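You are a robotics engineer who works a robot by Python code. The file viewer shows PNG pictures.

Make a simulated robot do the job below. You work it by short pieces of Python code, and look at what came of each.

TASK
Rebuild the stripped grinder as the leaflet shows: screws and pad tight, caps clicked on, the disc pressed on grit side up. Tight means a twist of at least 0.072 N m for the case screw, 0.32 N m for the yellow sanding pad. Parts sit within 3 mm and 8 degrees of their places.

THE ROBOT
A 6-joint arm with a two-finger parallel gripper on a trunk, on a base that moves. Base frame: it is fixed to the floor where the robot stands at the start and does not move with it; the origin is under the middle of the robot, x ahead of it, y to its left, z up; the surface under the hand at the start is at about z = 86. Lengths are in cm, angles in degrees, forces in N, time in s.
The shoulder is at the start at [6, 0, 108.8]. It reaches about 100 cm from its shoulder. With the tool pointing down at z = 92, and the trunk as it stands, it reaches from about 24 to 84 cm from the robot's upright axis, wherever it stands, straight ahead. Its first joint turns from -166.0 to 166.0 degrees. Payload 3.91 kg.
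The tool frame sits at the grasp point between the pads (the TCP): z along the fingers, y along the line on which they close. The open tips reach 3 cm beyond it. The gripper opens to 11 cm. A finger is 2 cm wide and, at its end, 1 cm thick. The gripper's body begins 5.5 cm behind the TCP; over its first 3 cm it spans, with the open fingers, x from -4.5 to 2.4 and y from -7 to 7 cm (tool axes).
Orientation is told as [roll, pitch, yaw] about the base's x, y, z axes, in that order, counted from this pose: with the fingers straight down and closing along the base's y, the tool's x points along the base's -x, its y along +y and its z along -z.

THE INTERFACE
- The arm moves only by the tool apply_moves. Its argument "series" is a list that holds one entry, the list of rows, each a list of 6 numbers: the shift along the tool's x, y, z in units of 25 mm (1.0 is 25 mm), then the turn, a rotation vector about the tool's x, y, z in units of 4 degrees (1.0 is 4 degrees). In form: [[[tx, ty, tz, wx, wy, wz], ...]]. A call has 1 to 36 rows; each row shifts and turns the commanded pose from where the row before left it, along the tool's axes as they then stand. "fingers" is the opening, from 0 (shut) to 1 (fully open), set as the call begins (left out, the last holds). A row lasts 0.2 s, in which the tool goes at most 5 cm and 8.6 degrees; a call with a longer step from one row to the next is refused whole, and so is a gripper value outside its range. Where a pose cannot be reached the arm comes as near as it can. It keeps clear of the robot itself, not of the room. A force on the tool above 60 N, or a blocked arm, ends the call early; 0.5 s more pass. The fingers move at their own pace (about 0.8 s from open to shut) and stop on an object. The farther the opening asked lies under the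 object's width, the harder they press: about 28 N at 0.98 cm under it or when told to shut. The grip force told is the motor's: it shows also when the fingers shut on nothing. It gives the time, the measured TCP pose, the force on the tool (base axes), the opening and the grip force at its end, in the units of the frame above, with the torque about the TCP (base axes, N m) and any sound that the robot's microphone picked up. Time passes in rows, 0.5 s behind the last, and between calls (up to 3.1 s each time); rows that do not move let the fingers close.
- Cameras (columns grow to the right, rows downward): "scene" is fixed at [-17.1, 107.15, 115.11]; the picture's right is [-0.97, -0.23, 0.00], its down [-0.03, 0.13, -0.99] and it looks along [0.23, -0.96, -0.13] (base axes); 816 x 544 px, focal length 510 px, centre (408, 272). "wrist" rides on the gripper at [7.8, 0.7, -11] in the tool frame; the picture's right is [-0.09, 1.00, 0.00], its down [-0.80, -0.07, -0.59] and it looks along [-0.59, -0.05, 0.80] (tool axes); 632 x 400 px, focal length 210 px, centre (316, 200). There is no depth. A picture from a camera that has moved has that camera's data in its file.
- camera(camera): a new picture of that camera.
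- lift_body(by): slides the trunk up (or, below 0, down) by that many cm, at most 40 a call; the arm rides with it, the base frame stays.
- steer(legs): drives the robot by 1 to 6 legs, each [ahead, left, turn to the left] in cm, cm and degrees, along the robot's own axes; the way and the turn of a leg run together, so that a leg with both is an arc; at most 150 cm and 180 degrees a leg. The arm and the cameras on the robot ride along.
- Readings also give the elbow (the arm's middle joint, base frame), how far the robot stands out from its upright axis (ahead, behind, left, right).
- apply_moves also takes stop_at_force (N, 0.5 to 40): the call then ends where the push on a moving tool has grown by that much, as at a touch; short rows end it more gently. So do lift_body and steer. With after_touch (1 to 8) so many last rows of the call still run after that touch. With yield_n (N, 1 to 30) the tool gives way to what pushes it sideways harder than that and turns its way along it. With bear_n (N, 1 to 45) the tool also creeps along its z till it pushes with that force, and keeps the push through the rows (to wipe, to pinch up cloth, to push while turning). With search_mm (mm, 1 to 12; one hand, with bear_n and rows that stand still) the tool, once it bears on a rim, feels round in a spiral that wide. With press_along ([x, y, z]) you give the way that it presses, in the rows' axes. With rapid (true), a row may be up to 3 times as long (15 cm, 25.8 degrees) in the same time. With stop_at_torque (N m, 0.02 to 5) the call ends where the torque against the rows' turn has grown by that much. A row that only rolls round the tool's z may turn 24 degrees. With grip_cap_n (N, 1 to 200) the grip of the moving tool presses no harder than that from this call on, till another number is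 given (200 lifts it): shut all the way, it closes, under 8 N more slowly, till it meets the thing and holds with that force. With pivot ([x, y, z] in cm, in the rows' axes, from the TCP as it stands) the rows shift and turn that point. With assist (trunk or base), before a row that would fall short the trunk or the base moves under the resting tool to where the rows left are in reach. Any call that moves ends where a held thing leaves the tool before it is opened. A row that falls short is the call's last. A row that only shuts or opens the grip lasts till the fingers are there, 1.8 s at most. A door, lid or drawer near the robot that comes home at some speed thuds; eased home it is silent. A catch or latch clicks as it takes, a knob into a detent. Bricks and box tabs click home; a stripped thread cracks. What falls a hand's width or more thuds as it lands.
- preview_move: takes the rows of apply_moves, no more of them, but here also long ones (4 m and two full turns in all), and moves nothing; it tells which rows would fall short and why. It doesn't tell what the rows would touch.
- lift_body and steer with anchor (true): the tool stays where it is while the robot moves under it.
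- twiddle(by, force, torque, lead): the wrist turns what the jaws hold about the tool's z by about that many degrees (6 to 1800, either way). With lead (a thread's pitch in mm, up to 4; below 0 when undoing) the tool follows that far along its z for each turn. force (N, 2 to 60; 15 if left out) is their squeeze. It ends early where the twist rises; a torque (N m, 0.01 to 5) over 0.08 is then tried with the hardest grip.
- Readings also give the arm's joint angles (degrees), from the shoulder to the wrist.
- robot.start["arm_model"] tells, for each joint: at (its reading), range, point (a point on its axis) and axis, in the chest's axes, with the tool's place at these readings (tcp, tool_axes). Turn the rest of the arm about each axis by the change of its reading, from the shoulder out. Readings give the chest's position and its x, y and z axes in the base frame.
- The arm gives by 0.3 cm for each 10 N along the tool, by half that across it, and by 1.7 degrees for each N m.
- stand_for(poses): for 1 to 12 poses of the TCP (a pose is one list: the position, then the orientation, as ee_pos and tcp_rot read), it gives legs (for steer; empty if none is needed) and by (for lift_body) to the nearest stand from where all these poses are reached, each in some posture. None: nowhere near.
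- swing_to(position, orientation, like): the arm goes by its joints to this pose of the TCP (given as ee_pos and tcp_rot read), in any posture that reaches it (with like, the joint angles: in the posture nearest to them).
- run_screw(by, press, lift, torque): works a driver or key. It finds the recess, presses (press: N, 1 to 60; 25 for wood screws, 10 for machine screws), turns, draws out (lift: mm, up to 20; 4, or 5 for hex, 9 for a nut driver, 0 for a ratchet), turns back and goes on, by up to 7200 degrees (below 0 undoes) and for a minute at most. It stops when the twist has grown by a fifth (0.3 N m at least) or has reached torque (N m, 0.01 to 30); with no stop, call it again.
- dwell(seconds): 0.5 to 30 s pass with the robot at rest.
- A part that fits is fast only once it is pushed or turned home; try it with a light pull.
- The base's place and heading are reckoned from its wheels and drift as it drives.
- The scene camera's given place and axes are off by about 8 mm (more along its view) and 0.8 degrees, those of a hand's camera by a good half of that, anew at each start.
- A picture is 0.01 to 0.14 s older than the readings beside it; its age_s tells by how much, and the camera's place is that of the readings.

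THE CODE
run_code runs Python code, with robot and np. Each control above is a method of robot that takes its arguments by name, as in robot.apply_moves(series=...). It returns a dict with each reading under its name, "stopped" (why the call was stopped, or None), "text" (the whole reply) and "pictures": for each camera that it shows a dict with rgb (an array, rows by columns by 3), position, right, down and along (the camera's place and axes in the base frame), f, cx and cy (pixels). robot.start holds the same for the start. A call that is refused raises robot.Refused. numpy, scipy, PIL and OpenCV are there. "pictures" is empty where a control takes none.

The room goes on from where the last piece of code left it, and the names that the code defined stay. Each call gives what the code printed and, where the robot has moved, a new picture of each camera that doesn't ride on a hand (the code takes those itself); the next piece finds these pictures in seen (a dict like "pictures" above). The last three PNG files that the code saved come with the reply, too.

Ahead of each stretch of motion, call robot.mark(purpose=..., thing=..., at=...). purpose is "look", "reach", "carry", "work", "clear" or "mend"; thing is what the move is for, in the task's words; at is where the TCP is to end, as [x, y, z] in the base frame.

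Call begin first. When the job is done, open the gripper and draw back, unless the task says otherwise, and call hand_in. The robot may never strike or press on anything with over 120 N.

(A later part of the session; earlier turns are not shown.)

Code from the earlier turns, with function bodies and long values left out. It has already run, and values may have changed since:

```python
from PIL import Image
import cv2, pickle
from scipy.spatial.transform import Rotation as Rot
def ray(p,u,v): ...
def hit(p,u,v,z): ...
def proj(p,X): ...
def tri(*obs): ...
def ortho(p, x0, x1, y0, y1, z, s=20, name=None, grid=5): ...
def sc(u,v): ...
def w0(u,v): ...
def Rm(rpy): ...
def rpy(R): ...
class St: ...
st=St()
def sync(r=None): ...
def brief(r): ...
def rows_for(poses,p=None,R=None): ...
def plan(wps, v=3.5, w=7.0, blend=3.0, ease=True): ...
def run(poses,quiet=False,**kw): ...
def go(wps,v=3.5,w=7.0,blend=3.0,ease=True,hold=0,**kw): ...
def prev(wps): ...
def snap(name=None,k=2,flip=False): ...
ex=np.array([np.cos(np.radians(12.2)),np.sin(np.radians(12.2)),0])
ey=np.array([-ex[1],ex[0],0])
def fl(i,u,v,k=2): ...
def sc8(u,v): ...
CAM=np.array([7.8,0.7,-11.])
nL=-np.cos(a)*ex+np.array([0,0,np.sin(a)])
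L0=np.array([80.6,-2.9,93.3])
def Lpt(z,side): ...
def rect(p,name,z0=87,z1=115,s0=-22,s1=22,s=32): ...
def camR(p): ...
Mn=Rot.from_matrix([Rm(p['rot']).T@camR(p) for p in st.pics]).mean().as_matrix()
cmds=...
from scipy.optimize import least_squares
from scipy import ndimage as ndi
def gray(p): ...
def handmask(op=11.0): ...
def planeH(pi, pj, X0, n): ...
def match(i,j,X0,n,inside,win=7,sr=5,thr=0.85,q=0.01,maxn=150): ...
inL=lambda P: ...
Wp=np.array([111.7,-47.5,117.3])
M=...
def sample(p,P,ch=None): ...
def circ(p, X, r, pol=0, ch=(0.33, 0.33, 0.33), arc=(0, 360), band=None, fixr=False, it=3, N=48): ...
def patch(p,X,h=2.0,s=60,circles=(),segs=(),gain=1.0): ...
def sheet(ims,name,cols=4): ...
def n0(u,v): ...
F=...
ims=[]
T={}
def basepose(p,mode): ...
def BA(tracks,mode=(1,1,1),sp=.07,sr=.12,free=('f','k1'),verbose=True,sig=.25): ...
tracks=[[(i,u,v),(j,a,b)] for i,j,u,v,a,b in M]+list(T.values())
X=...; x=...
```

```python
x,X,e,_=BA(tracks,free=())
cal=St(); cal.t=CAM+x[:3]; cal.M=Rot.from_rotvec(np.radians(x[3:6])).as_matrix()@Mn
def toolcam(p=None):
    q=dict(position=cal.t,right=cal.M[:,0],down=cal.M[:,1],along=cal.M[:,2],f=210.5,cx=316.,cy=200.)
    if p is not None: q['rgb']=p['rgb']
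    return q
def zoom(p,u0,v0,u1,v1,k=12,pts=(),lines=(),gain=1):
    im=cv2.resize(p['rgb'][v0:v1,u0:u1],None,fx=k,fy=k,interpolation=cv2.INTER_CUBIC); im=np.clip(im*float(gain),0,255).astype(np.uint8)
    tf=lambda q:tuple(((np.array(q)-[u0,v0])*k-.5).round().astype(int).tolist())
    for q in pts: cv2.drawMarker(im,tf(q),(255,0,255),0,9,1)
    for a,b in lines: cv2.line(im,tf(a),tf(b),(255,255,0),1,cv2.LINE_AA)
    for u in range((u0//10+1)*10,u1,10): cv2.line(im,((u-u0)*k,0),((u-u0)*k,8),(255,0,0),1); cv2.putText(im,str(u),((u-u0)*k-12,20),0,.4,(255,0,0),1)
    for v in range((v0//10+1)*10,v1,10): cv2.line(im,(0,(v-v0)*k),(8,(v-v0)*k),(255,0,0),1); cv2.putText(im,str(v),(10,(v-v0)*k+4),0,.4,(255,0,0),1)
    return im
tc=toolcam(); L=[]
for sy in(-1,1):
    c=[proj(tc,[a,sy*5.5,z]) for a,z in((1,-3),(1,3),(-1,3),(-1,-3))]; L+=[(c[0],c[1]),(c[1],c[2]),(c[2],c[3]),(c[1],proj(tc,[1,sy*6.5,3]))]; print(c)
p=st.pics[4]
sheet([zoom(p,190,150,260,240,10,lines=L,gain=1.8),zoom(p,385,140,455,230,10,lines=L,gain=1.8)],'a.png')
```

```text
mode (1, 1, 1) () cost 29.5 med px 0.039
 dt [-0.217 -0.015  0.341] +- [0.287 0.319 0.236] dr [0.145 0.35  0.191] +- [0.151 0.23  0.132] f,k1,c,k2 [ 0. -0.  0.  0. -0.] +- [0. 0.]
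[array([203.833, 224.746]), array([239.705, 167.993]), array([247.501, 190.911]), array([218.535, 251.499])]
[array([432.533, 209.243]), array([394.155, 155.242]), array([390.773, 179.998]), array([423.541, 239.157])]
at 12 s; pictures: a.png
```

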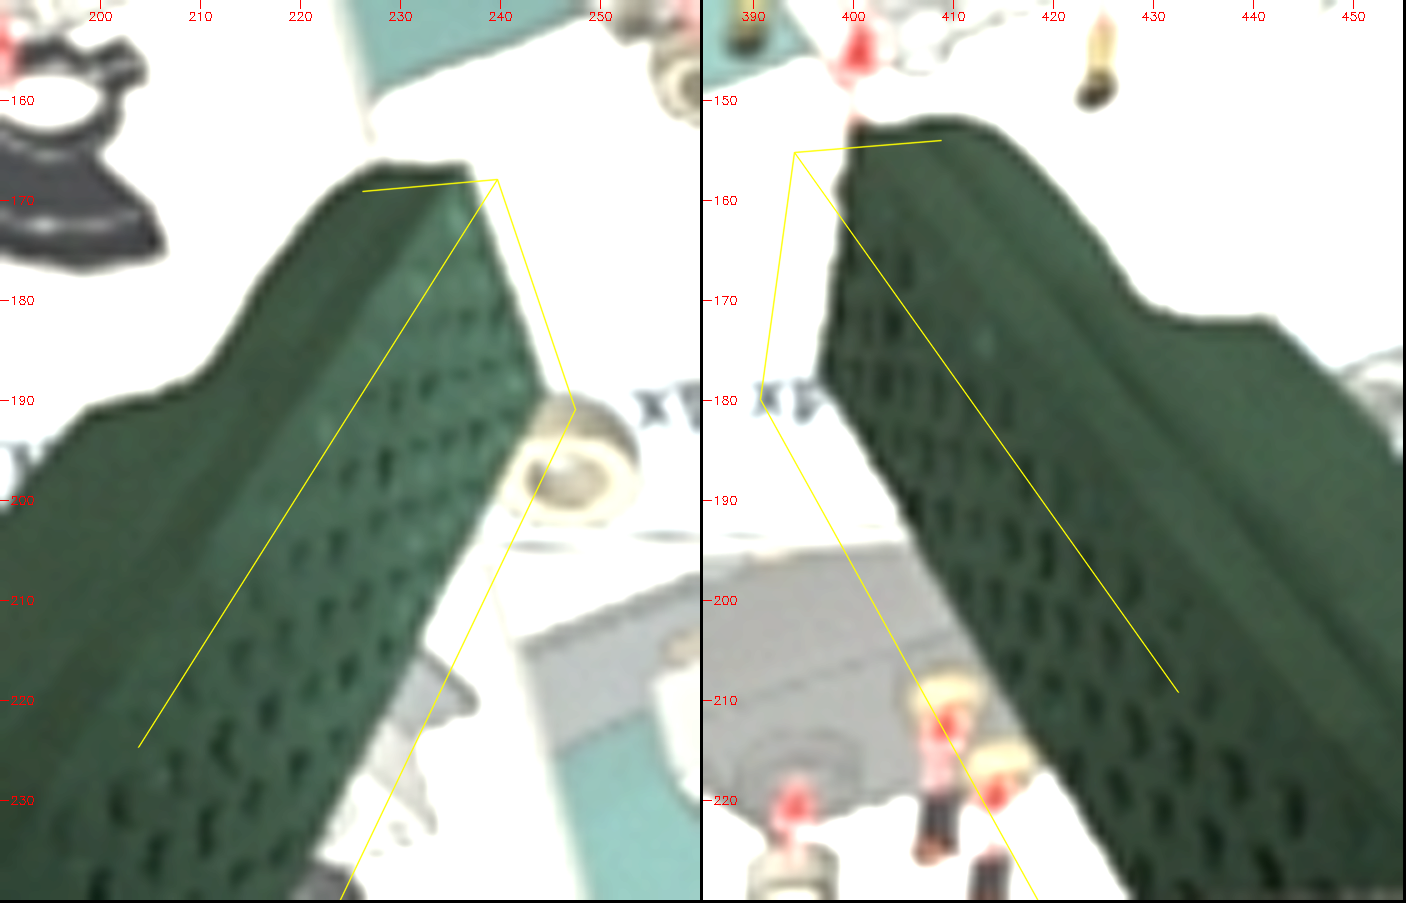

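```python
def snap(name=None,k=2,flip=True,n=4):
    ps=[robot.camera(camera='wrist')['pictures']['wrist'] for i in range(n+1)][1:]
    p=ps[-1]; f=np.mean([q['rgb'].astype(np.float32) for q in ps],0); p['f32']=f; p['rgb']=np.round(f).astype(np.uint8)
    p['ee']=np.array(st.last['ee_pos']); p['rot']=np.array(st.last['tcp_rot']); p['cp']=st.p.copy(); p['cR']=st.R.copy(); p['open']=st.last['opening']
    p['pos0']=np.array(p['position']); p['R0']=camR(p); st.pics.append(p); setcam(p)
    if name:
        im=Image.fromarray(p['rgb']).resize((632*k,400*k),Image.BICUBIC)
        (im.rotate(180) if flip else im).save(name)
    print('pic',len(st.pics)-1); return p
def setcam(p,C=None,Rc=None):
    if C is None:
        t,R=basepose(p,(1,1,1)); C=t+R@cal.t; Rc=R@cal.M
    p['position']=C; p['right'],p['down'],p['along']=Rc.T
    p['tR']=Rc@cal.M.T; p['tp']=C-p['tR']@cal.t
for p in st.pics: setcam(p)
robot.mark(purpose='reach',thing='white filter',at=[58.6,-22.4,97])
go([([58.6,-22.4,97],[0,0,-78])],w=8,fingers=0.36)
p=snap('a.png')
```

```text
t=15.3 | ee_pos=[58.61, -22.43, 96.94] | tcp_rot=[0.2, 0.2, -77.9] | wrist_force=[-0.6, 0.1, 0.4] | ft_torque=[0.0, -0.03, -0.03] | opening=3.92 | grasp_force=0.0 | stopped=None
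    joint angles: [16.6, 48.4, 0.0, 73.9, 0.3, 57.6, 61.1]
    joints allow a turn about the tool's z of: [110.0, -230.0]
    cmd [ 58.6 -22.4  97. ] [  0.   0. -78.]
pic 6
at 15 s; pictures: scene, a.png
```

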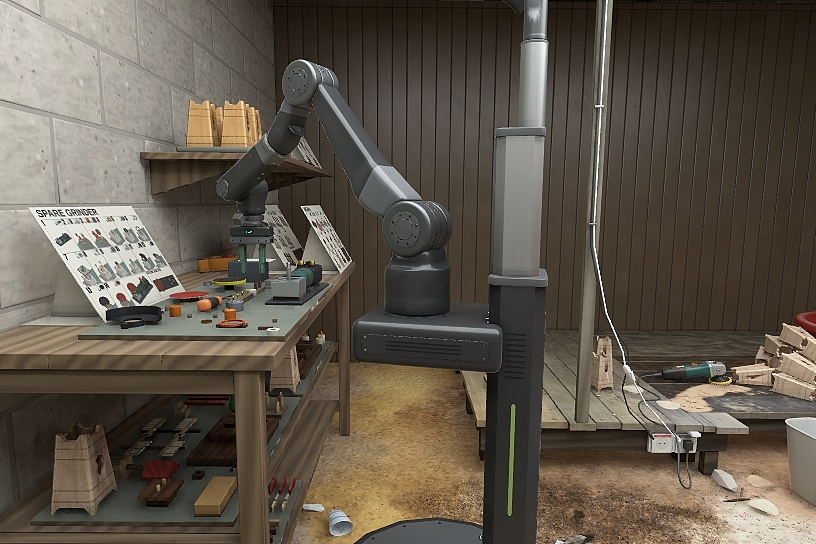

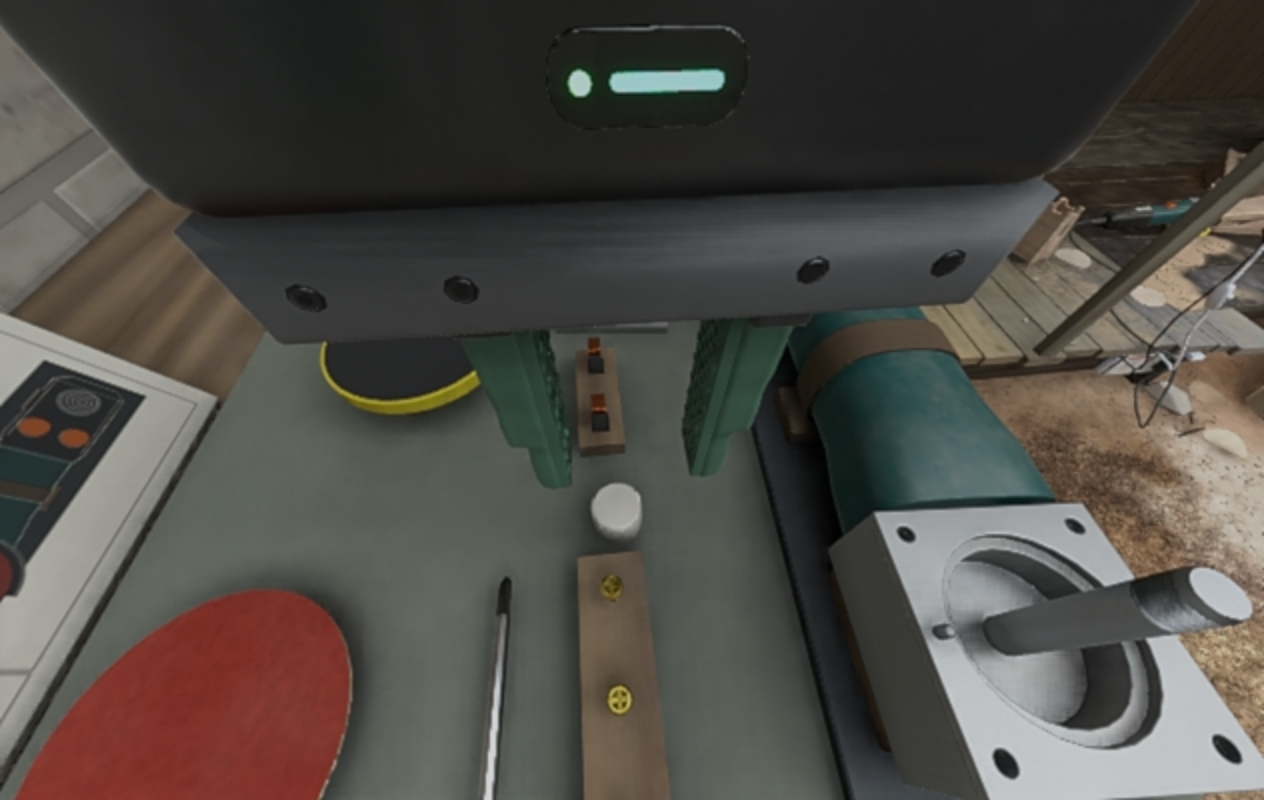

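```python
FE={}
def track(name,X,r,pol,pics,ch=(.33,.33,.33),band=None,arc=(0,360),ims=None,fixr=False,keep=False):
    tr=[t for t in T.get(name,[]) if keep and t[0] not in pics]
    for i in pics:
        p=st.pics[i]; C,rr,res=circ(p,X,r,pol,ch,band=band,arc=arc,fixr=fixr); tr.append((i,*proj(p,C)))
        h=max(.8,r*1.5)
        if ims is not None:
            im=patch(p,C,h=h,s=75/h,circles=[(C,rr)]); cv2.putText(im,f'{name} {i}',(2,12),0,.45,(255,255,0),1); ims.append(im)
        print(name,i,C,round(rr,3),round(res,3))
    T[name]=tr
def solve(mode=(1,1,1),show=True,**kw):
    names=[n for n in T if len(T[n])>1]
    tracks=[[(i,u,v),(j,a,b)] for i,j,u,v,a,b in M]+[T[n] for n in names]
    x,X,e,(C,Rc)=BA(tracks,mode=mode,free=(),**kw)
    cal.t=CAM+x[:3]; cal.M=Rot.from_rotvec(np.radians(x[3:6])).as_matrix()@Mn; cal.x=x
    for p,c,R in zip(st.pics,C,Rc): setcam(p,c,R)
    k=2*len(M)
    for n,q in zip(names,X[-len(names):]):
        FE[n]=q; ee=np.linalg.norm(e[k:k+len(T[n])],axis=1); k+=len(T[n])
        if show: print(n,q,[(t[0],round(float(a),2)) for t,a in zip(T[n],ee)])
ims=[]
for n,a,b in[('h_fl',(307,580),(1006,763)),('h_fr',(413,572),(906,534)),('h_nl',(261,709),(1227,748)),('h_nr',(386,697),(1074,526))]:
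    X,e=tri(fl(5,*a),fl(6,*b)); print(e); track(n,X,.25,1,[1,5,6] if n[2]=='f' else[5,6],band=.22,ims=ims)
X,e=tri(fl(5,289,621),fl(6,1220,594)); print(e); track('sp',X,.5,-1,[5,6],band=.2,ims=ims)
track('filt',[58.6,-22.4,89.36],1.08,-1,[0,1,5,6],ims=ims)
for n,a,b in[('s4',(800,554),(611,587)),('s3',(757,559),(619,700))]:
    X,e=tri(fl(1,*a),fl(6,*b)); print(e); track(n,X,.38,-1,[1,6],ch=(.3,.7,-1),band=.2,ims=ims)
sheet(ims,'a.png',8)
solve()
```

```text
[array([-0.6,  0.2]), array([-1.3, -1.1])]
h_fl 1 [ 47.781 -14.839  93.196] 0.112 0.008
h_fl 5 [ 47.671 -14.805  93.196] 0.259 0.01
h_fl 6 [ 47.797 -14.821  93.196] 0.298 0.01
[array([-0.9,  0.6]), array([-1.6, -1. ])]
h_fr 1 [ 48.749 -20.72   93.2  ] 0.418 0.002
h_fr 5 [ 48.649 -20.65   93.2  ] 0.26 0.007
h_fr 6 [ 48.817 -20.74   93.2  ] 0.28 0.009
[array([-0.7,  0.3]), array([-1.5, -0.9])]
h_nl 5 [ 41.828 -15.806  93.254] 0.269 0.009
h_nl 6 [ 41.932 -15.824  93.254] 0.294 0.013
[array([-0.9,  0.6]), array([-1.6, -0.8])]
h_nr 5 [ 42.815 -21.639  93.228] 0.274 0.006
h_nr 6 [ 42.931 -21.722  93.228] 0.281 0.012
[array([-0.1,  0. ]), array([-0.2, -0.1])]
sp 5 [ 45.293 -18.185  97.81 ] 0.526 0.007
sp 6 [ 45.201 -18.355  97.81 ] 0.527 0.005
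filt 0 [ 58.568 -22.453  89.36 ] 1.099 0.026
filt 1 [ 58.609 -22.526  89.36 ] 1.105 0.011
filt 5 [ 58.605 -22.4    89.36 ] 1.12 0.015
filt 6 [ 58.624 -22.398  89.36 ] 1.195 0.0
[array([1.5, 0.5]), array([-1.4,  2.9])]
s4 1 [ 58.718 -19.194  89.146] 0.467 0.0
s4 6 [ 58.913 -18.654  89.146] 0.448 0.009
[array([1.6, 1.1]), array([-2.6,  4. ])]
s3 1 [ 57.956 -15.302  89.567] 0.508 0.004
s3 6 [ 58.069 -14.984  89.567] 0.418 0.005
mode (1, 1, 1) () cost 57.7 med px 0.044
 dt [-0.289 -0.081  0.368] +- [0.102 0.084 0.217] dr [0.12  0.291 0.274] +- [0.112 0.187 0.123] f,k1,c,k2 [ 0.  0. -0.  0. -0.] +- [0. 0.]
h_fl [ 47.814 -14.869  93.175] [(1, 0.49), (5, 0.4), (6, 0.11)]
h_fr [ 48.795 -20.754  93.2  ] [(1, 0.38), (5, 0.63), (6, 0.41)]
h_nl [ 41.938 -15.85   93.205] [(5, 0.03), (6, 0.03)]
h_nr [ 42.936 -21.718  93.227] [(5, 0.24), (6, 0.22)]
washer [52.157  8.652 87.838] [(0, 0.02), (1, 0.02)]
cap1 [48.299  5.23  89.866] [(0, 0.09), (1, 0.07), (5, 0.29)]
cap2 [62.979  4.871 89.812] [(0, 0.04), (1, 0.09), (5, 0.18)]
vent [52.72  -4.227 89.724] [(0, 0.06), (1, 0.04), (5, 0.08)]
filt [ 58.593 -22.464  89.459] [(0, 0.2), (1, 0.22), (5, 0.36), (6, 0.32)]
c_nl [ 58.098 -36.361  88.009] [(1, 0.23), (5, 0.11)]
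c_nr [ 58.778 -42.103  87.999] [(1, 0.26), (5, 0.12)]
c_fl [ 63.832 -35.636  88.019] [(1, 0.07), (5, 0.04)]
pad [ 71.25  -30.863  90.535] [(0, 0.2), (1, 0.21), (5, 0.22)]
oring [44.064 11.184 88.654] [(0, 0.01), (1, 0.01)]
sp [ 45.381 -18.331  97.914] [(5, 0.18), (6, 0.19)]
s4 [ 58.848 -18.813  89.23 ] [(1, 2.44), (6, 1.09)]
s3 [ 58.03  -15.116  89.773] [(1, 1.13), (6, 0.63)]
at 15 s; pictures: a.png
```

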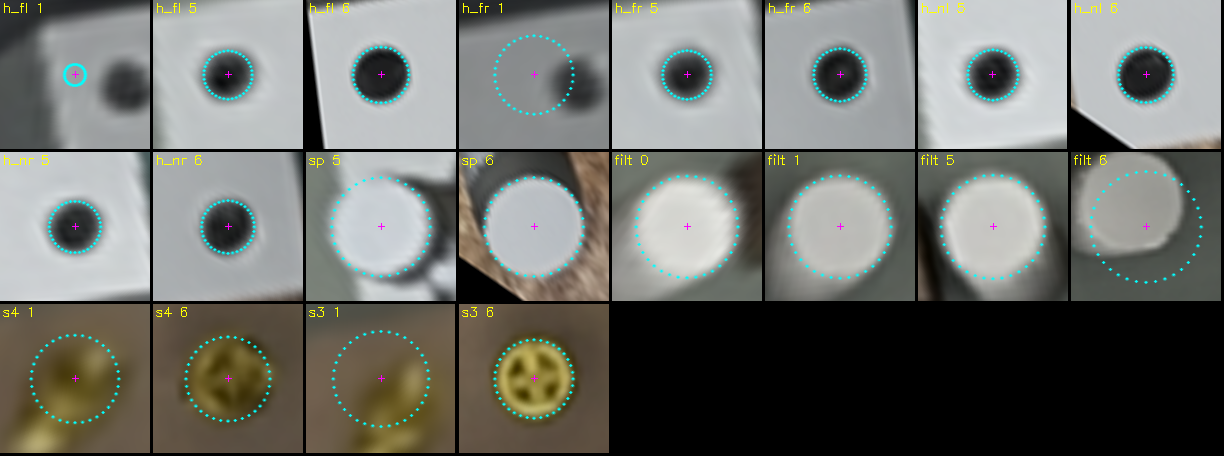

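```python
def track(name,X,r,pol,pics,ch=(.33,.33,.33),band=None,arc=(0,360),ims=None,fixr=False,keep=True,px={},quiet=False):
    tr=[t for t in T.get(name,[]) if keep and t[0] not in pics]
    for i in pics:
        p=st.pics[i]; X0=hit(*fl(i,*px[i]),X[2]) if i in px else X
        C,rr,res=circ(p,X0,r,pol,ch,band=band,arc=arc,fixr=fixr); tr.append((i,*proj(p,C)))
        h=max(.8,r*1.5)
        if ims is not None:
            im=patch(p,C,h=h,s=75/h,circles=[(C,rr)]); cv2.putText(im,f'{name} {i}',(2,12),0,.45,(255,255,0),1); ims.append(im)
        if not quiet: print(name,i,C,round(rr,3),round(res,3))
    T[name]=tr
    return C
ims=[]
track('h_fl',FE['h_fl'],.25,1,[1],px={1:(782,703)},ims=ims); track('h_fr',FE['h_fr'],.25,1,[1],px={1:(880,697)},ims=ims)
track('filt',FE['filt'],1.08,-1,[6],px={6:(616,506)},ims=ims)
del T['s3'],T['s4']
solve(); sheet(ims,'a.png',8)
tc=toolcam(); L=[]
for op,p in((11,st.pics[4]),(3.92,st.pics[6])):
  L=[]
  for sy in(-1,1):
    c=[proj(tc,[a,sy*op/2,z]) for a,z in((1,-3),(1,3),(-1,3),(-1,-3))]; L+=[(c[0],c[1]),(c[1],c[2]),(c[2],c[3]),(c[1],proj(tc,[1,sy*(op/2+1),3]))]; print(c)
Image.fromarray(zoom(p,250,145,390,240,10,lines=L,gain=1.6)).save('b.png')
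```

```text
h_fl 1 [ 47.722 -15.413  93.175] 0.268 0.006
h_fr 1 [ 48.698 -21.196  93.2  ] 0.27 0.014
filt 6 [ 59.126 -22.114  89.459] 1.113 0.019
mode (1, 1, 1) () cost 31.3 med px 0.039
 dt [-0.625 -0.173  0.253] +- [0.098 0.082 0.212] dr [0.178 0.187 0.169] +- [0.11  0.183 0.122] f,k1,c,k2 [ 0. -0.  0.  0.  0.] +- [0. 0.]
h_fl [ 48.082 -15.306  93.837] [(5, 0.02), (6, 0.03), (1, 0.03)]
h_fr [ 49.048 -21.013  93.831] [(5, 0.04), (6, 0.03), (1, 0.11)]
h_nl [ 42.369 -16.272  93.841] [(5, 0.08), (6, 0.09)]
h_nr [ 43.334 -21.978  93.828] [(5, 0.01), (6, 0.01)]
washer [52.569  8.604 87.986] [(0, 0.02), (1, 0.02)]
cap1 [48.709  5.18  90.   ] [(0, 0.05), (1, 0.02), (5, 0.13)]
cap2 [63.381  4.842 89.98 ] [(0, 0.03), (1, 0.07), (5, 0.15)]
vent [53.14  -4.264 89.868] [(0, 0.03), (1, 0.05), (5, 0.08)]
filt [ 59.089 -22.518  89.585] [(0, 0.13), (1, 0.03), (5, 0.07), (6, 0.03)]
c_nl [ 58.569 -36.411  88.135] [(1, 0.13), (5, 0.06)]
c_nr [ 59.262 -42.17   88.116] [(1, 0.16), (5, 0.07)]
c_fl [ 64.315 -35.68   88.158] [(1, 0.04), (5, 0.02)]
pad [ 71.729 -30.888  90.701] [(0, 0.24), (1, 0.22), (5, 0.25)]
oring [44.477 11.124 88.789] [(0, 0.01), (1, 0.02)]
sp [ 45.734 -18.654  98.408] [(5, 0.05), (6, 0.05)]
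[array([204.38 , 216.434]), array([240.466, 161.475]), array([248.305, 185.086]), array([219.276, 244.373])]
[array([437.308, 200.276]), array([396.944, 148.379]), array([393.279, 173.912]), array([427.585, 231.58 ])]
[array([276.212, 211.451]), array([289.406, 157.379]), array([293.744, 181.584]), array([283.81, 240.41])]
[array([359.149, 205.698]), array([345.148, 152.714]), array([345.39 , 177.603]), array([357.994, 235.854])]
at 15 s; pictures: a.png, b.png
```

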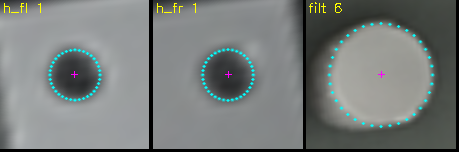

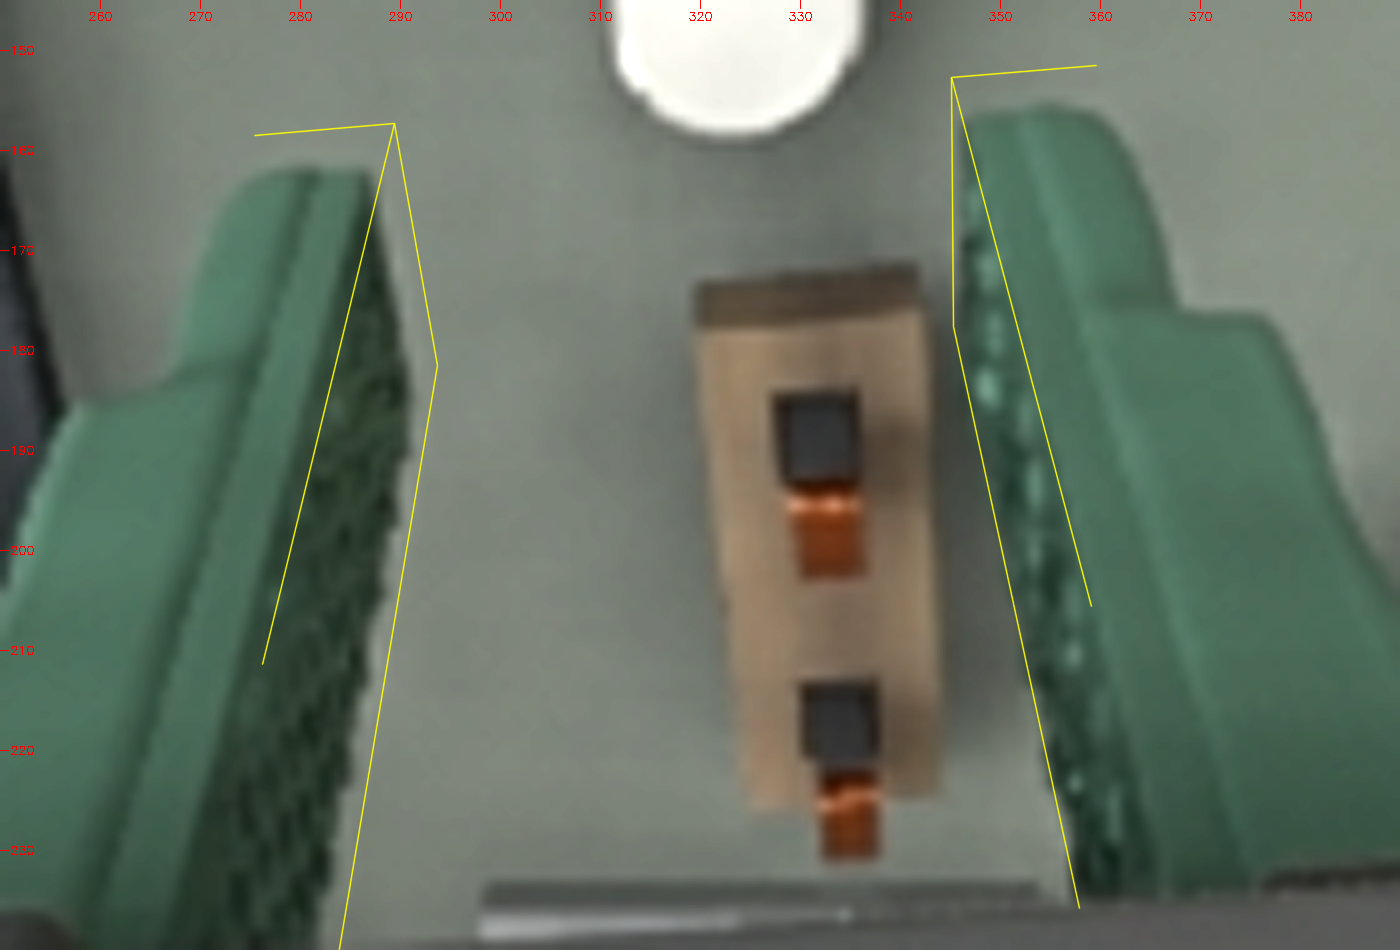

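```python
TIPS=[(11,1,-1,236.5,166.3),(11,-1,-1,244.5,189.3),(11,1,1,399.6,152.6),(11,-1,1,396.2,178.3),(3.92,1,-1,286.5,162.0),(3.92,-1,-1,291.1,185.5),(3.92,1,1,346.3,156.8)]
TP=np.array(TIPS)
def tipres(x6,a):
    t=CAM+x6[:3]; Mm=Rot.from_rotvec(np.radians(x6[3:6])).as_matrix()@Mn
    P=np.c_[TP[:,1]*(1+a[0]),TP[:,2]*(TP[:,0]/2+a[1]),np.full(len(TP),3+a[2])]
    q=(P-t)@Mm; return (q[:,:2]/q[:,2:]*210.5+[316,200]-TP[:,3:]).ravel()
def BA(tracks,mode=(1,1,1),sp=.06,sr=.12,free=(),verbose=True,sig=.15):
    n=len(st.pics); B=[basepose(p,mode) for p in st.pics]
    Bt=np.array([b[0] for b in B]);BR=np.array([b[1] for b in B])
    I=np.array([o[0] for t in tracks for o in t]);J=np.array([k for k,t in enumerate(tracks) for o in t]);UV=np.array([o[1:3] for t in tracks for o in t])
    nt=len(tracks); d=(UV-[316,200])/210.5; d3=np.c_[d,np.ones(len(d))]
    used=np.unique(I); nu=len(used)
    def cams(x):
        dp=np.zeros((n,6)); dp[used]=x[9:].reshape(nu,6); Rt=Rot.from_rotvec(np.radians(dp[:,3:])).as_matrix()@BR
        return Bt+dp[:,:3]+Rt@(CAM+x[:3]), Rt@Rot.from_rotvec(np.radians(x[3:6])).as_matrix()@Mn
    def resid(x,ret=False):
        C,Rc=cams(x)
        D=np.einsum('nij,nj->ni',Rc[I],d3); D/=np.linalg.norm(D,axis=1,keepdims=True)
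        Mx=np.eye(3)-D[:,:,None]*D[:,None,:]; w=np.ones(len(I))
        for k in range(2):
            A_=np.zeros((nt,3,3));b=np.zeros((nt,3)); np.add.at(A_,J,Mx*w[:,None,None]); np.add.at(b,J,np.einsum('nij,nj->ni',Mx,C[I])*w[:,None])
            X=np.linalg.solve(A_,b[...,None])[...,0]; w=1/((X[J]-C[I])**2).sum(1)
        q=np.einsum('nji,nj->ni',Rc[I],X[J]-C[I]); e=(q[:,:2]/q[:,2:]-d)*210.5
        if ret: return X,e
        e=e/sig; a=np.linalg.norm(e,axis=1,keepdims=True)+1e-9; e=e/a*np.sqrt(4*np.log1p(a*a/4))
        dp=x[9:].reshape(nu,6)
        return np.r_[e.ravel(),x[:3]/.6,x[3:6]/.5,tipres(x[:6],x[6:9])/.5,x[6:9]/[.1,.1,.03],(dp[:,:3]/sp).ravel(),(dp[:,3:]/sr).ravel()]
    s=least_squares(resid,np.zeros(9+6*nu),x_scale='jac'); x=s.x; X,e=resid(x,True); sd=np.sqrt(np.diag(np.linalg.inv(s.jac.T@s.jac)))
    if verbose:
        print('mode',mode,'cost',round(s.cost,1),'med px',np.median(np.linalg.norm(e,axis=1)).round(3),'tips',x[6:9],tipres(x[:6],x[6:9]).round(1))
        print(' dt',x[:3],'+-',sd[:3],'dr',x[3:6],'+-',sd[3:6])
    return x,X,e,cams(x)
for m in[(1,0,0),(0,1,0),(0,0,1)]: solve(m,show=False)
solve()
for p in st.pics: print(p['tp']-p['cp'],rpy(p['tR'])-rpy(p['cR']))
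ortho(st.pics[6],54,66,-35,-13,89.5,s=60,name='a.png',grid=2)
```

```text
mode (1, 0, 0) cost 75.0 med px 0.039 tips [-0.02   0.107 -0.009] [ 0.  -0.1  0.2  0.1  0.  -0.1 -0.4 -0.5 -0.  -0.  -0.   0.3  0.3  0.2]
 dt [-0.472 -0.106  0.768] +- [0.042 0.03  0.072] dr [ 0.162 -0.132  0.232] +- [0.089 0.125 0.091]
mode (0, 1, 0) cost 74.9 med px 0.041 tips [-0.025  0.09  -0.013] [-0.1 -0.2  0.  -0.   0.1 -0.  -0.4 -0.5  0.  -0.1 -0.   0.3  0.1  0.2]
 dt [-0.521 -0.1    0.806] +- [0.042 0.029 0.072] dr [ 0.202 -0.053  0.185] +- [0.089 0.125 0.091]
mode (0, 0, 1) cost 76.1 med px 0.042 tips [-0.023  0.101 -0.01 ] [-0.  -0.1  0.2  0.1  0.1 -0.1 -0.4 -0.6 -0.  -0.  -0.   0.3  0.2  0.2]
 dt [-0.522 -0.079  0.767] +- [0.042 0.029 0.072] dr [0.243 0.03  0.287] +- [0.088 0.125 0.091]
mode (1, 1, 1) cost 71.1 med px 0.039 tips [-0.022  0.099 -0.011] [-0.  -0.2  0.1  0.1  0.1 -0.1 -0.4 -0.5 -0.  -0.  -0.   0.3  0.2  0.2]
 dt [-0.505 -0.095  0.78 ] +- [0.042 0.029 0.072] dr [ 0.203 -0.051  0.235] +- [0.088 0.125 0.091]
h_fl [ 48.123 -15.25   93.326] [(5, 0.06), (6, 0.04), (1, 0.06)]
h_fr [ 49.082 -20.96   93.332] [(5, 0.09), (6, 0.06), (1, 0.1)]
h_nl [ 42.405 -16.215  93.324] [(5, 0.04), (6, 0.04)]
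h_nr [ 43.364 -21.926  93.329] [(5, 0.02), (6, 0.02)]
washer [52.671  8.673 87.496] [(0, 0.04), (1, 0.04)]
cap1 [48.794  5.25  89.485] [(0, 0.05), (1, 0.0), (5, 0.11)]
cap2 [63.476  4.893 89.542] [(0, 0.03), (1, 0.06), (5, 0.1)]
vent [53.215 -4.207 89.38 ] [(0, 0.03), (1, 0.07), (5, 0.11)]
filt [ 59.132 -22.471  89.14 ] [(0, 0.14), (1, 0.08), (5, 0.08), (6, 0.05)]
c_nl [ 58.61  -36.363  87.68 ] [(1, 0.12), (5, 0.06)]
c_nr [ 59.298 -42.124  87.661] [(1, 0.16), (5, 0.07)]
c_fl [ 64.356 -35.64   87.732] [(1, 0.02), (5, 0.01)]
pad [ 71.761 -30.857  90.318] [(0, 0.19), (1, 0.2), (5, 0.21)]
oring [44.571 11.205 88.258] [(0, 0.03), (1, 0.04)]
sp [ 45.746 -18.588  97.887] [(5, 0.06), (6, 0.06)]
[-0.025  0.047 -0.026] [-0.035 -0.06   0.064]
[-0.085 -0.1    0.094] [ 0.212 -0.028 -0.096]
[-0.025 -0.012  0.035] [ 0.267  0.225 -0.129]
[-0.056  0.     0.03 ] [ 0.139 -0.029 -0.123]
[-0.058 -0.021  0.004] [ 0.147 -0.181 -0.152]
[ 0.017 -0.053  0.062] [ 0.029 -0.25   0.165]
[-0.052 -0.026 -0.004] [0.095 0.153 0.102]
at 15 s; pictures: a.png
```

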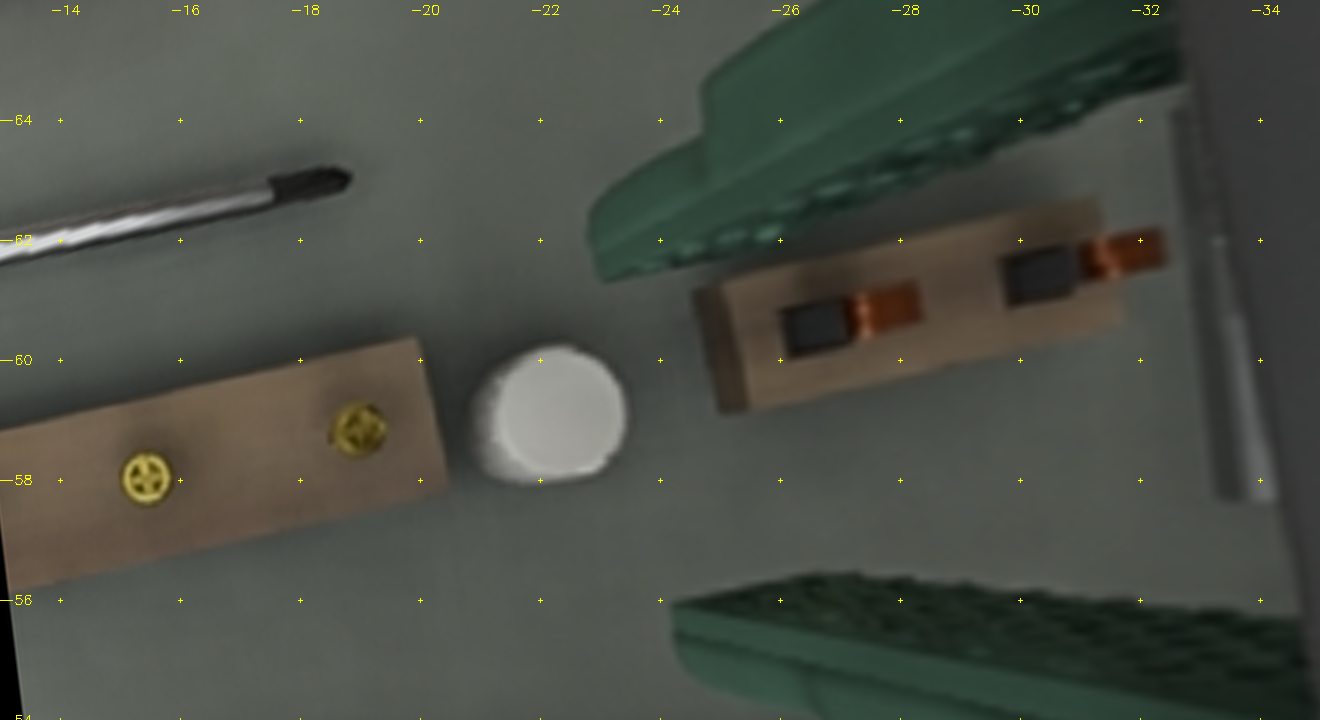

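```python
def grip(v,cap=None,n=1,**kw):
    if cap is not None: kw['grip_cap_n']=cap
    r=robot.apply_moves(series=[[[0.]*6]*n],fingers=v,**kw); st.last=r; brief(r); return r
Fp=FE['filt']
robot.mark(purpose='reach',thing='white filter',at=[Fp[0],Fp[1],91.35])
go([([Fp[0],Fp[1],94],None),([Fp[0],Fp[1],91.35],None)],v=1.6,blend=1)
grip(0,cap=12)
p=snap('a.png')
```

```text
t=17.0 | ee_pos=[59.12, -22.38, 91.34] | tcp_rot=[0.0, 0.2, -77.9] | wrist_force=[-0.5, -0.7, -0.7] | ft_torque=[0.02, 0.02, 0.0] | opening=3.92 | grasp_force=0.0 | stopped=None
    joint angles: [16.5, 54.0, 0.0, 73.9, 0.2, 52.1, 61.2]
    joints allow a turn about the tool's z of: [110.0, -230.0]
    cmd [ 59.132 -22.471  91.35 ] [  0.   0. -78.]
t=18.6 | ee_pos=[59.14, -22.38, 91.34] | tcp_rot=[-0.2, 0.1, -77.7] | wrist_force=[-0.4, -1.0, -0.2] | ft_torque=[-0.01, -0.02, -0.02] | opening=2.27 | grasp_force=11.1 | stopped=None
    mean force: [-0.08, 0.1, -0.03]
    joint angles: [16.4, 54.1, 0.0, 73.8, -0.1, 52.2, 61.5]
    joints allow a turn about the tool's z of: [110.0, -230.0]
pic 7
at 19 s; pictures: scene, a.png
```

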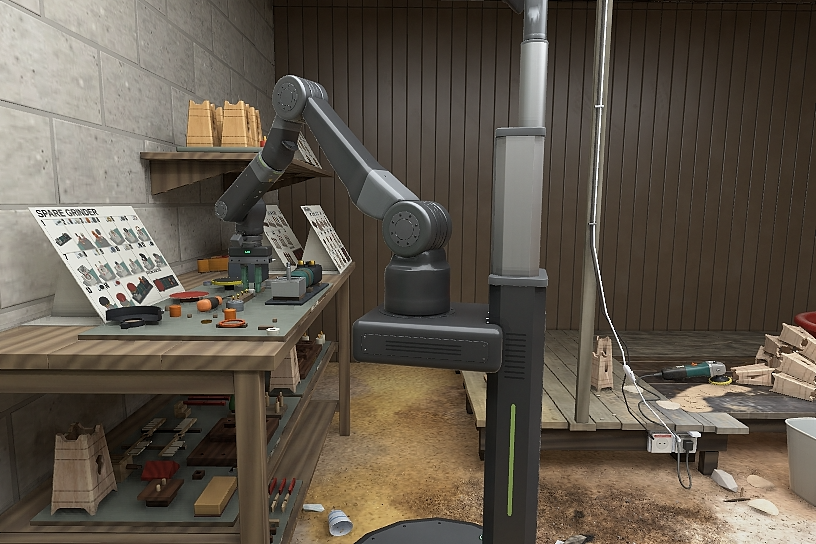

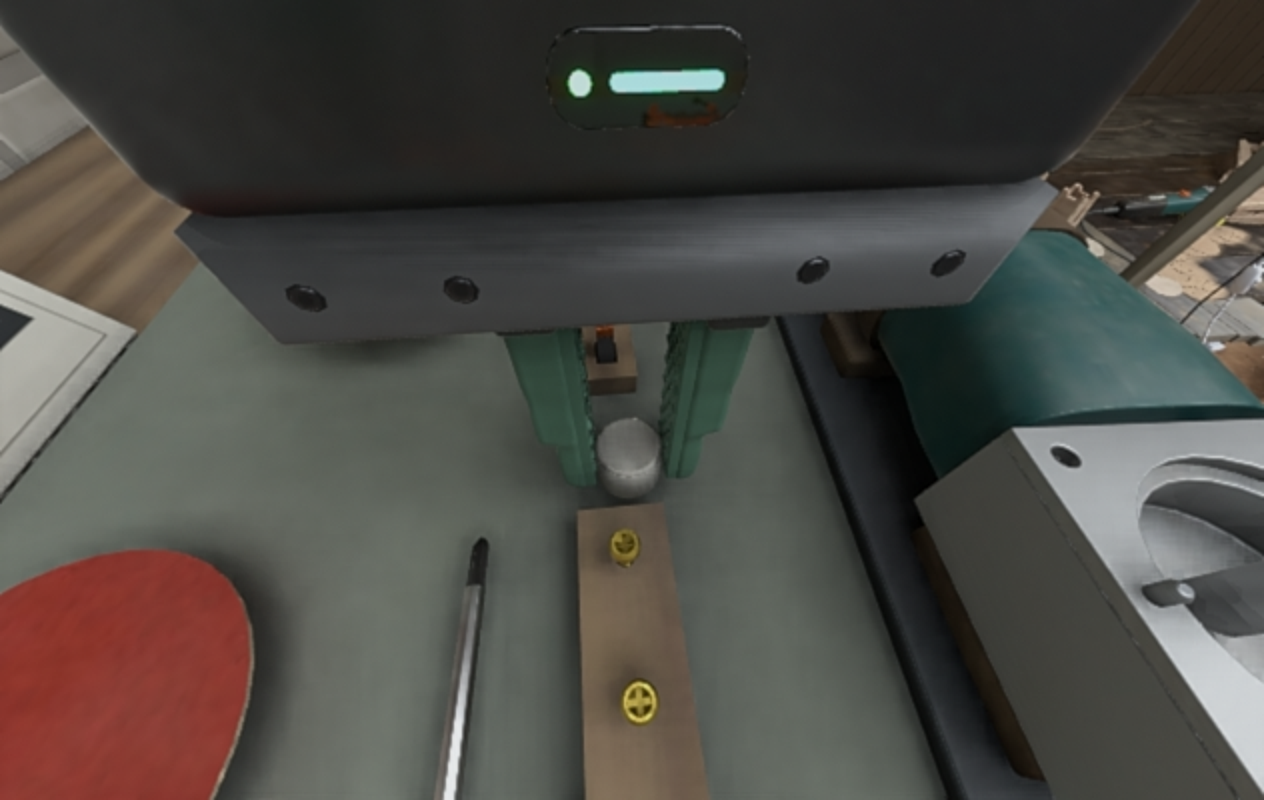

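```python
robot.mark(purpose='carry',thing='white filter',at=[49.3,-42.2,102])
go([([59,-22.6,99],None),([55,-31,103],None),([49.3,-42.2,102],None)],v=3,blend=4)
p=snap('a.png')
sheet([ortho(st.pics[5],44,54,-46,-33,95,s=50,grid=2),ortho(p,44,54,-46,-33,95,s=50,grid=2)],'b.png')
```

```text
t=22.1 | ee_pos=[49.29, -42.15, 101.97] | tcp_rot=[-0.2, 0.1, -77.7] | wrist_force=[1.2, 0.1, 0.2] | ft_torque=[0.02, 0.0, -0.03] | opening=2.22 | grasp_force=10.8 | stopped=None
    joint angles: [37.9, 48.2, 0.0, 64.6, -0.2, 67.3, 39.9]
    joints allow a turn about the tool's z of: [130.0, -210.0]
    cmd [ 49.3 -42.2 102. ] [  0.   0. -78.]
pic 8
at 22 s; pictures: scene, a.png, b.png
```

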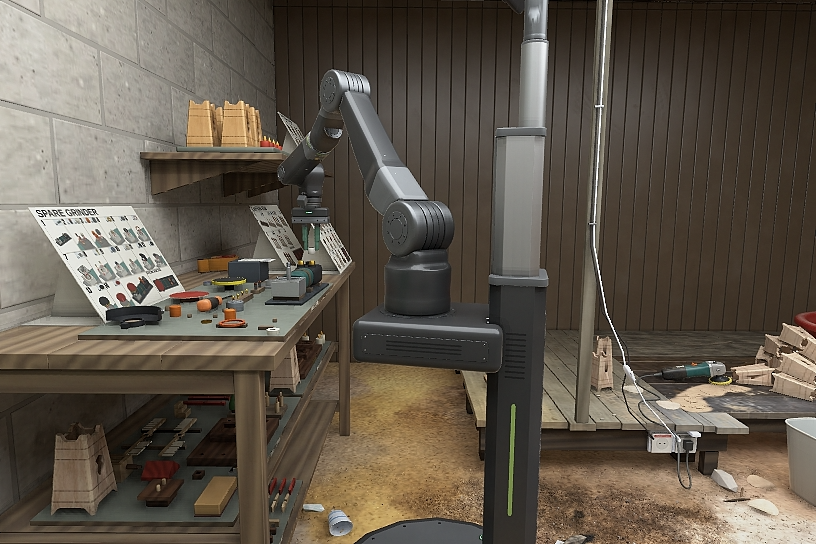

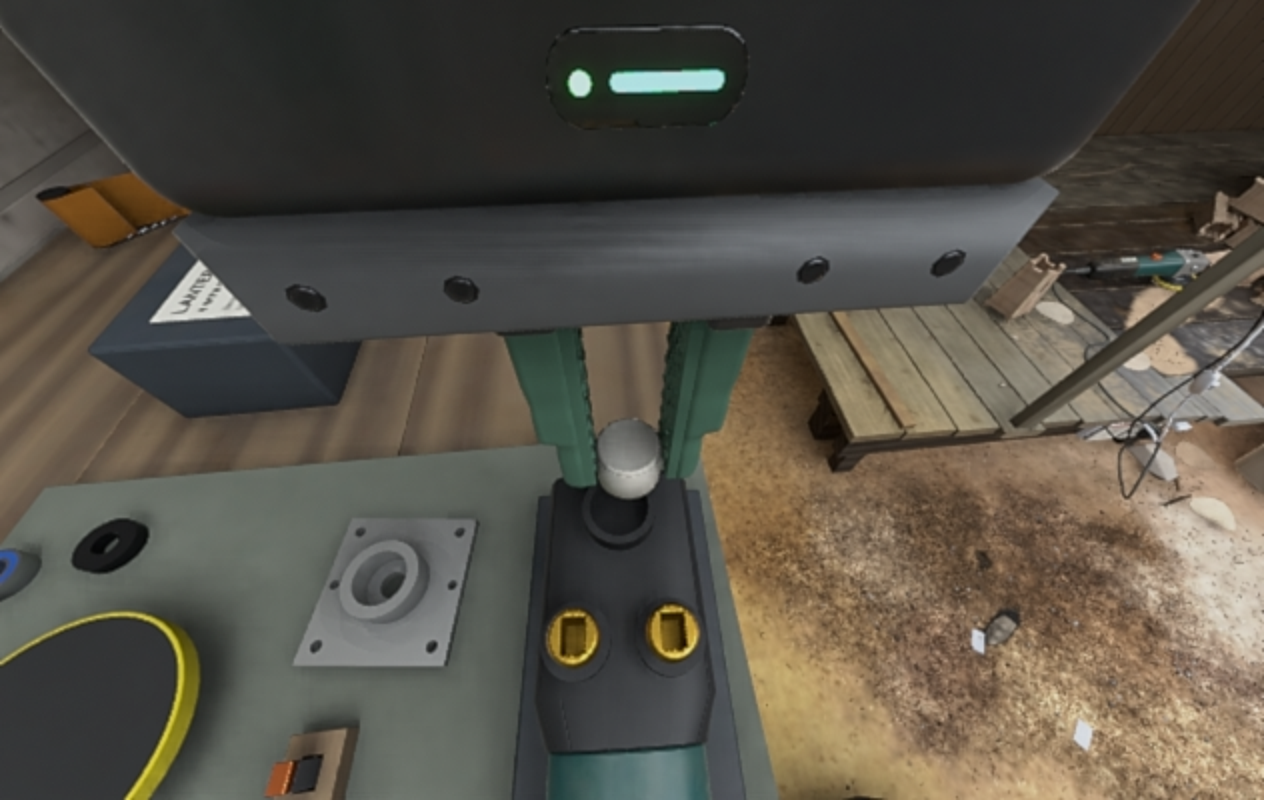

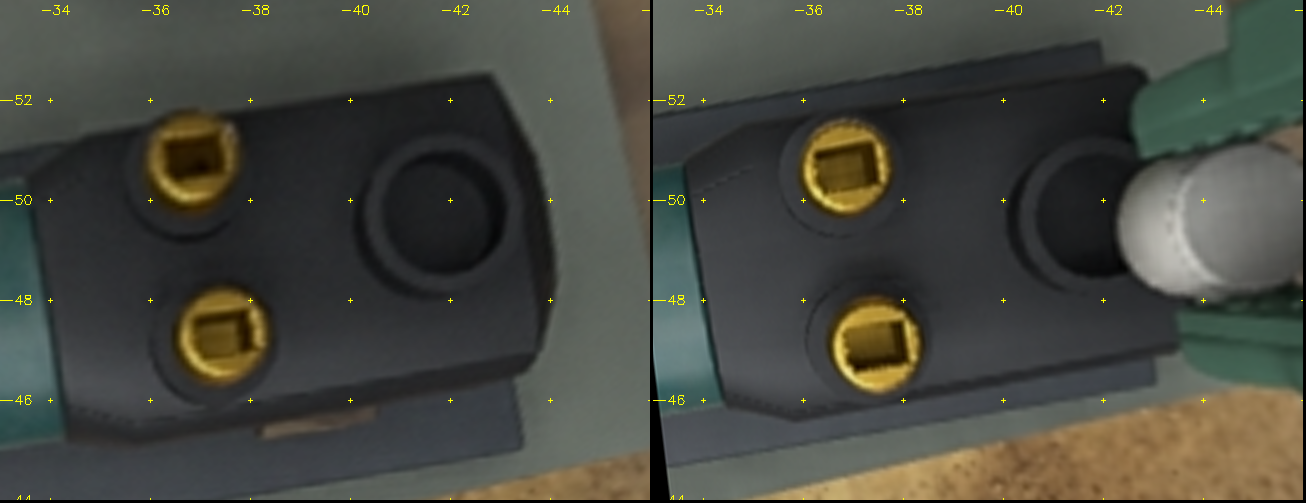

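```python
ims=[]
for n,px in[('c_nl',(432,647)),('c_nr',(459,533)),('c_fl',(316,646))]:
    track(n,FE[n],.25,1,[8],px={8:px},ims=ims,band=.15)
track('hold_f',[50.7,-36.85,95.4],.85,-1,[5,8],ch=(.6,.4,-1),ims=ims,px={5:(700,555),8:(572,637)},band=.2)
track('hold_n',[47.2,-37.45,95.4],.85,-1,[5,8],ch=(.6,.4,-1),ims=ims,px={5:(713,632),8:(673,632)},band=.2)
track('sock',[49.75,-41.9,95],1.22,1,[5],ims=ims,band=.15)
track('sock',[49.7,-41.9,95],1.22,1,[8],ims=ims,band=.15,arc=(-10,200),fixr=True)
track('h_fr',FE['h_fr'],.25,1,[7],px={7:(1066,456)},ims=ims,band=.15)
for n,a,b in[('s4',(611,587),(625,545)),('s3',(619,700),(640,702))]:
    X,e=tri(fl(6,*a),fl(7,*b)); print(X,e); track(n,[X[0],X[1],89.9],.4,-1,[6,7],ch=(.3,.7,-1),band=.12,ims=ims,px={6:a,7:b})
solve(); sheet(ims,'a.png',7)
```

```text
c_nl 8 [ 58.592 -36.379  87.68 ] 0.272 0.006
c_nr 8 [ 59.293 -42.156  87.661] 0.268 0.009
c_fl 8 [ 64.338 -35.69   87.732] 0.274 0.005
hold_f 5 [ 50.683 -36.809  95.4  ] 0.888 0.009
hold_f 8 [ 50.581 -36.822  95.4  ] 0.867 0.009
hold_n 5 [ 47.228 -37.392  95.4  ] 0.886 0.011
hold_n 8 [ 47.094 -37.41   95.4  ] 0.86 0.005
sock 5 [ 49.746 -41.888  95.   ] 1.247 0.008
sock 8 [ 49.667 -41.872  95.   ] 1.22 0.011
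h_fr 7 [ 49.151 -20.865  93.332] 0.277 0.01
[ 58.845 -19.03   89.262] [array([-0.4, -0.2]), array([0.5, 0.2])]
s4 6 [ 58.797 -18.875  89.9  ] 0.421 0.009
s4 7 [ 58.784 -18.822  89.9  ] 0.421 0.011
[ 58.014 -15.395  90.817] [array([ 0. , -0.3]), array([-0. ,  0.5])]
s3 6 [ 58.015 -15.433  89.9  ] 0.401 0.005
s3 7 [ 57.998 -15.389  89.9  ] 0.395 0.005
mode (1, 1, 1) cost 74.2 med px 0.04 tips [-0.021  0.102 -0.011] [-0.  -0.2  0.1  0.1  0.  -0.1 -0.5 -0.5 -0.  -0.  -0.   0.3  0.2  0.2]
 dt [-0.498 -0.093  0.771] +- [0.038 0.027 0.062] dr [ 0.205 -0.059  0.228] +- [0.077 0.101 0.085]
h_fl [ 48.12  -15.238  93.302] [(5, 0.07), (6, 0.04), (1, 0.07)]
h_fr [ 49.078 -20.952  93.305] [(5, 0.1), (6, 0.07), (1, 0.11), (7, 0.02)]
h_nl [ 42.397 -16.204  93.298] [(5, 0.04), (6, 0.04)]
h_nr [ 43.356 -21.919  93.302] [(5, 0.02), (6, 0.01)]
washer [52.672  8.695 87.486] [(0, 0.03), (1, 0.04)]
cap1 [48.794  5.27  89.472] [(0, 0.05), (1, 0.0), (5, 0.12)]
cap2 [63.482  4.913 89.533] [(0, 0.04), (1, 0.06), (5, 0.12)]
vent [53.217 -4.19  89.363] [(0, 0.03), (1, 0.07), (5, 0.11)]
filt [ 59.137 -22.463  89.114] [(0, 0.14), (1, 0.09), (5, 0.07), (6, 0.05)]
c_nl [ 58.607 -36.357  87.658] [(1, 0.09), (5, 0.09), (8, 0.06)]
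c_nr [ 59.315 -42.143  87.614] [(1, 0.19), (5, 0.05), (8, 0.05)]
c_fl [ 64.376 -35.653  87.685] [(1, 0.02), (5, 0.05), (8, 0.07)]
pad [ 71.778 -30.858  90.292] [(0, 0.21), (1, 0.21), (5, 0.23)]
oring [44.57  11.227 88.247] [(0, 0.02), (1, 0.03)]
sp [ 45.737 -18.579  97.862] [(5, 0.06), (6, 0.06)]
hold_f [ 50.521 -36.748  95.878] [(5, 0.02), (8, 0.02)]
hold_n [ 47.13  -37.313  95.939] [(5, 0.07), (8, 0.06)]
sock [ 49.653 -41.77   95.266] [(5, 0.22), (8, 0.14)]
s4 [ 58.794 -18.844  89.971] [(6, 0.01), (7, 0.01)]
s3 [ 58.012 -15.416  90.147] [(6, 0.0), (7, 0.0)]
at 22 s; pictures: a.png
```

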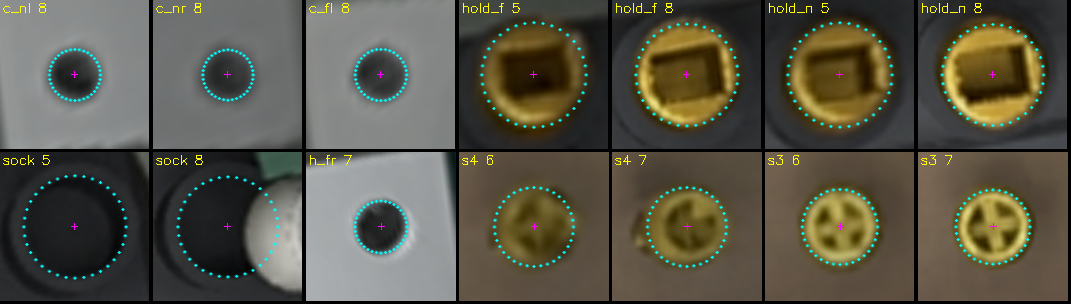

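```python
def inhand(p,z,r,pol,ch=(.33,.33,.33),arc=(0,360),band=None,xy=(0,0),fixr=False,name=None,gain=1.):
    X=p['tp']+p['tR']@np.array([xy[0],xy[1],z]); yaw=rpy(p['tR'])[2]
    C,rr,res=circ(p,X,r,pol,ch,arc=(arc[0]+yaw,arc[1]+yaw),band=band,fixr=fixr)
    if name: h=max(1.2,r*1.8); Image.fromarray(patch(p,C,h=h,s=250/h,circles=[(C,rr)],gain=gain)).save(name)
    o=p['tR'].T@(C-p['tp']); print('in hand',o,'r',round(rr,3),'res',round(res,3)); return o
o=inhand(st.pics[8],2.24,1.1,-1,arc=(-80,80),band=.15,name='a.png')
o=inhand(st.pics[8],2.24,1.1,-1,arc=(-80,80),band=.15,fixr=True)
for z in(3.9,4.1,4.3): inhand(st.pics[8],z,1.1,-1,arc=(120,240),band=.15,fixr=True)
```

```text
in hand [0.038 0.012 2.24 ] r 1.062 res 0.011
in hand [0.088 0.008 2.24 ] r 1.1 res 0.018
in hand [0.132 0.013 3.9  ] r 1.1 res 0.008
in hand [0.047 0.001 4.1  ] r 1.1 res 0.012
in hand [-0.039 -0.013  4.3  ] r 1.1 res 0.012
at 22 s; pictures: a.png
```

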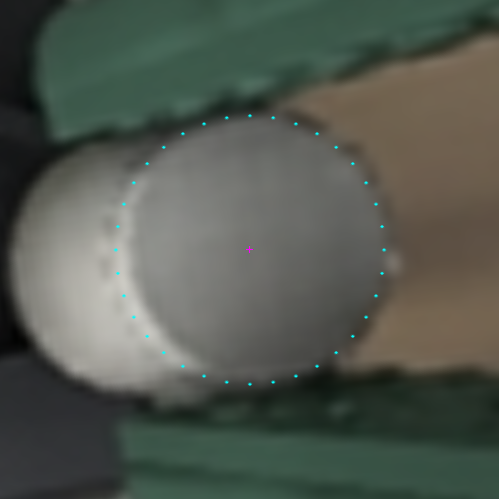

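```python
def lower(z,step=.12,f=3,xy=None,**kw):
    q=st.p.copy(); q[2]=z
    if xy is not None: q[:2]=xy
    return go([(q,None)],v=step,ease=False,stop_at_force=f,hold=1,**kw)
robot.mark(purpose='carry',thing='white filter',at=[49.64,-41.8,98.4])
go([([49.64,-41.82,100.6],None),([49.64,-41.82,99.8],None)],v=1.0,blend=.3)
r=lower(98.2)
p=snap('a.png')
```

```text
t=23.4 | ee_pos=[49.75, -41.85, 99.82] | tcp_rot=[-0.2, 0.2, -77.7] | wrist_force=[-1.0, 0.4, -0.2] | ft_torque=[0.03, -0.02, 0.02] | opening=2.22 | grasp_force=10.8 | stopped=None
    joint angles: [37.5, 49.7, 0.0, 65.6, -0.2, 64.7, 40.4]
    joints allow a turn about the tool's z of: [130.0, -210.0]
    cmd [ 49.64 -41.82  99.8 ] [  0.   0. -78.]
t=26.8 | ee_pos=[49.59, -41.79, 98.61] | tcp_rot=[-0.2, 0.2, -77.7] | wrist_force=[0.2, 1.1, 0.2] | ft_torque=[0.0, 0.0, 0.02] | opening=2.22 | grasp_force=10.5 | stopped=stopped in row 14: the force on the tool changed by as much as was asked; the commanded pose now lies on the row's line, as far along as the tool got
    joint angles: [37.5, 50.7, 0.0, 66.2, -0.1, 63.2, 40.3]
    joints allow a turn about the tool's z of: [130.0, -210.0]
    stopped in row 14: the force on the tool changed by as much as was asked; the commanded pose now lies on the row's line, as far along as the tool got
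    cmd [ 49.59 -41.79  98.61] [ -0.2   0.2 -77.7]
pic 9
at 27 s; pictures: scene, a.png
```

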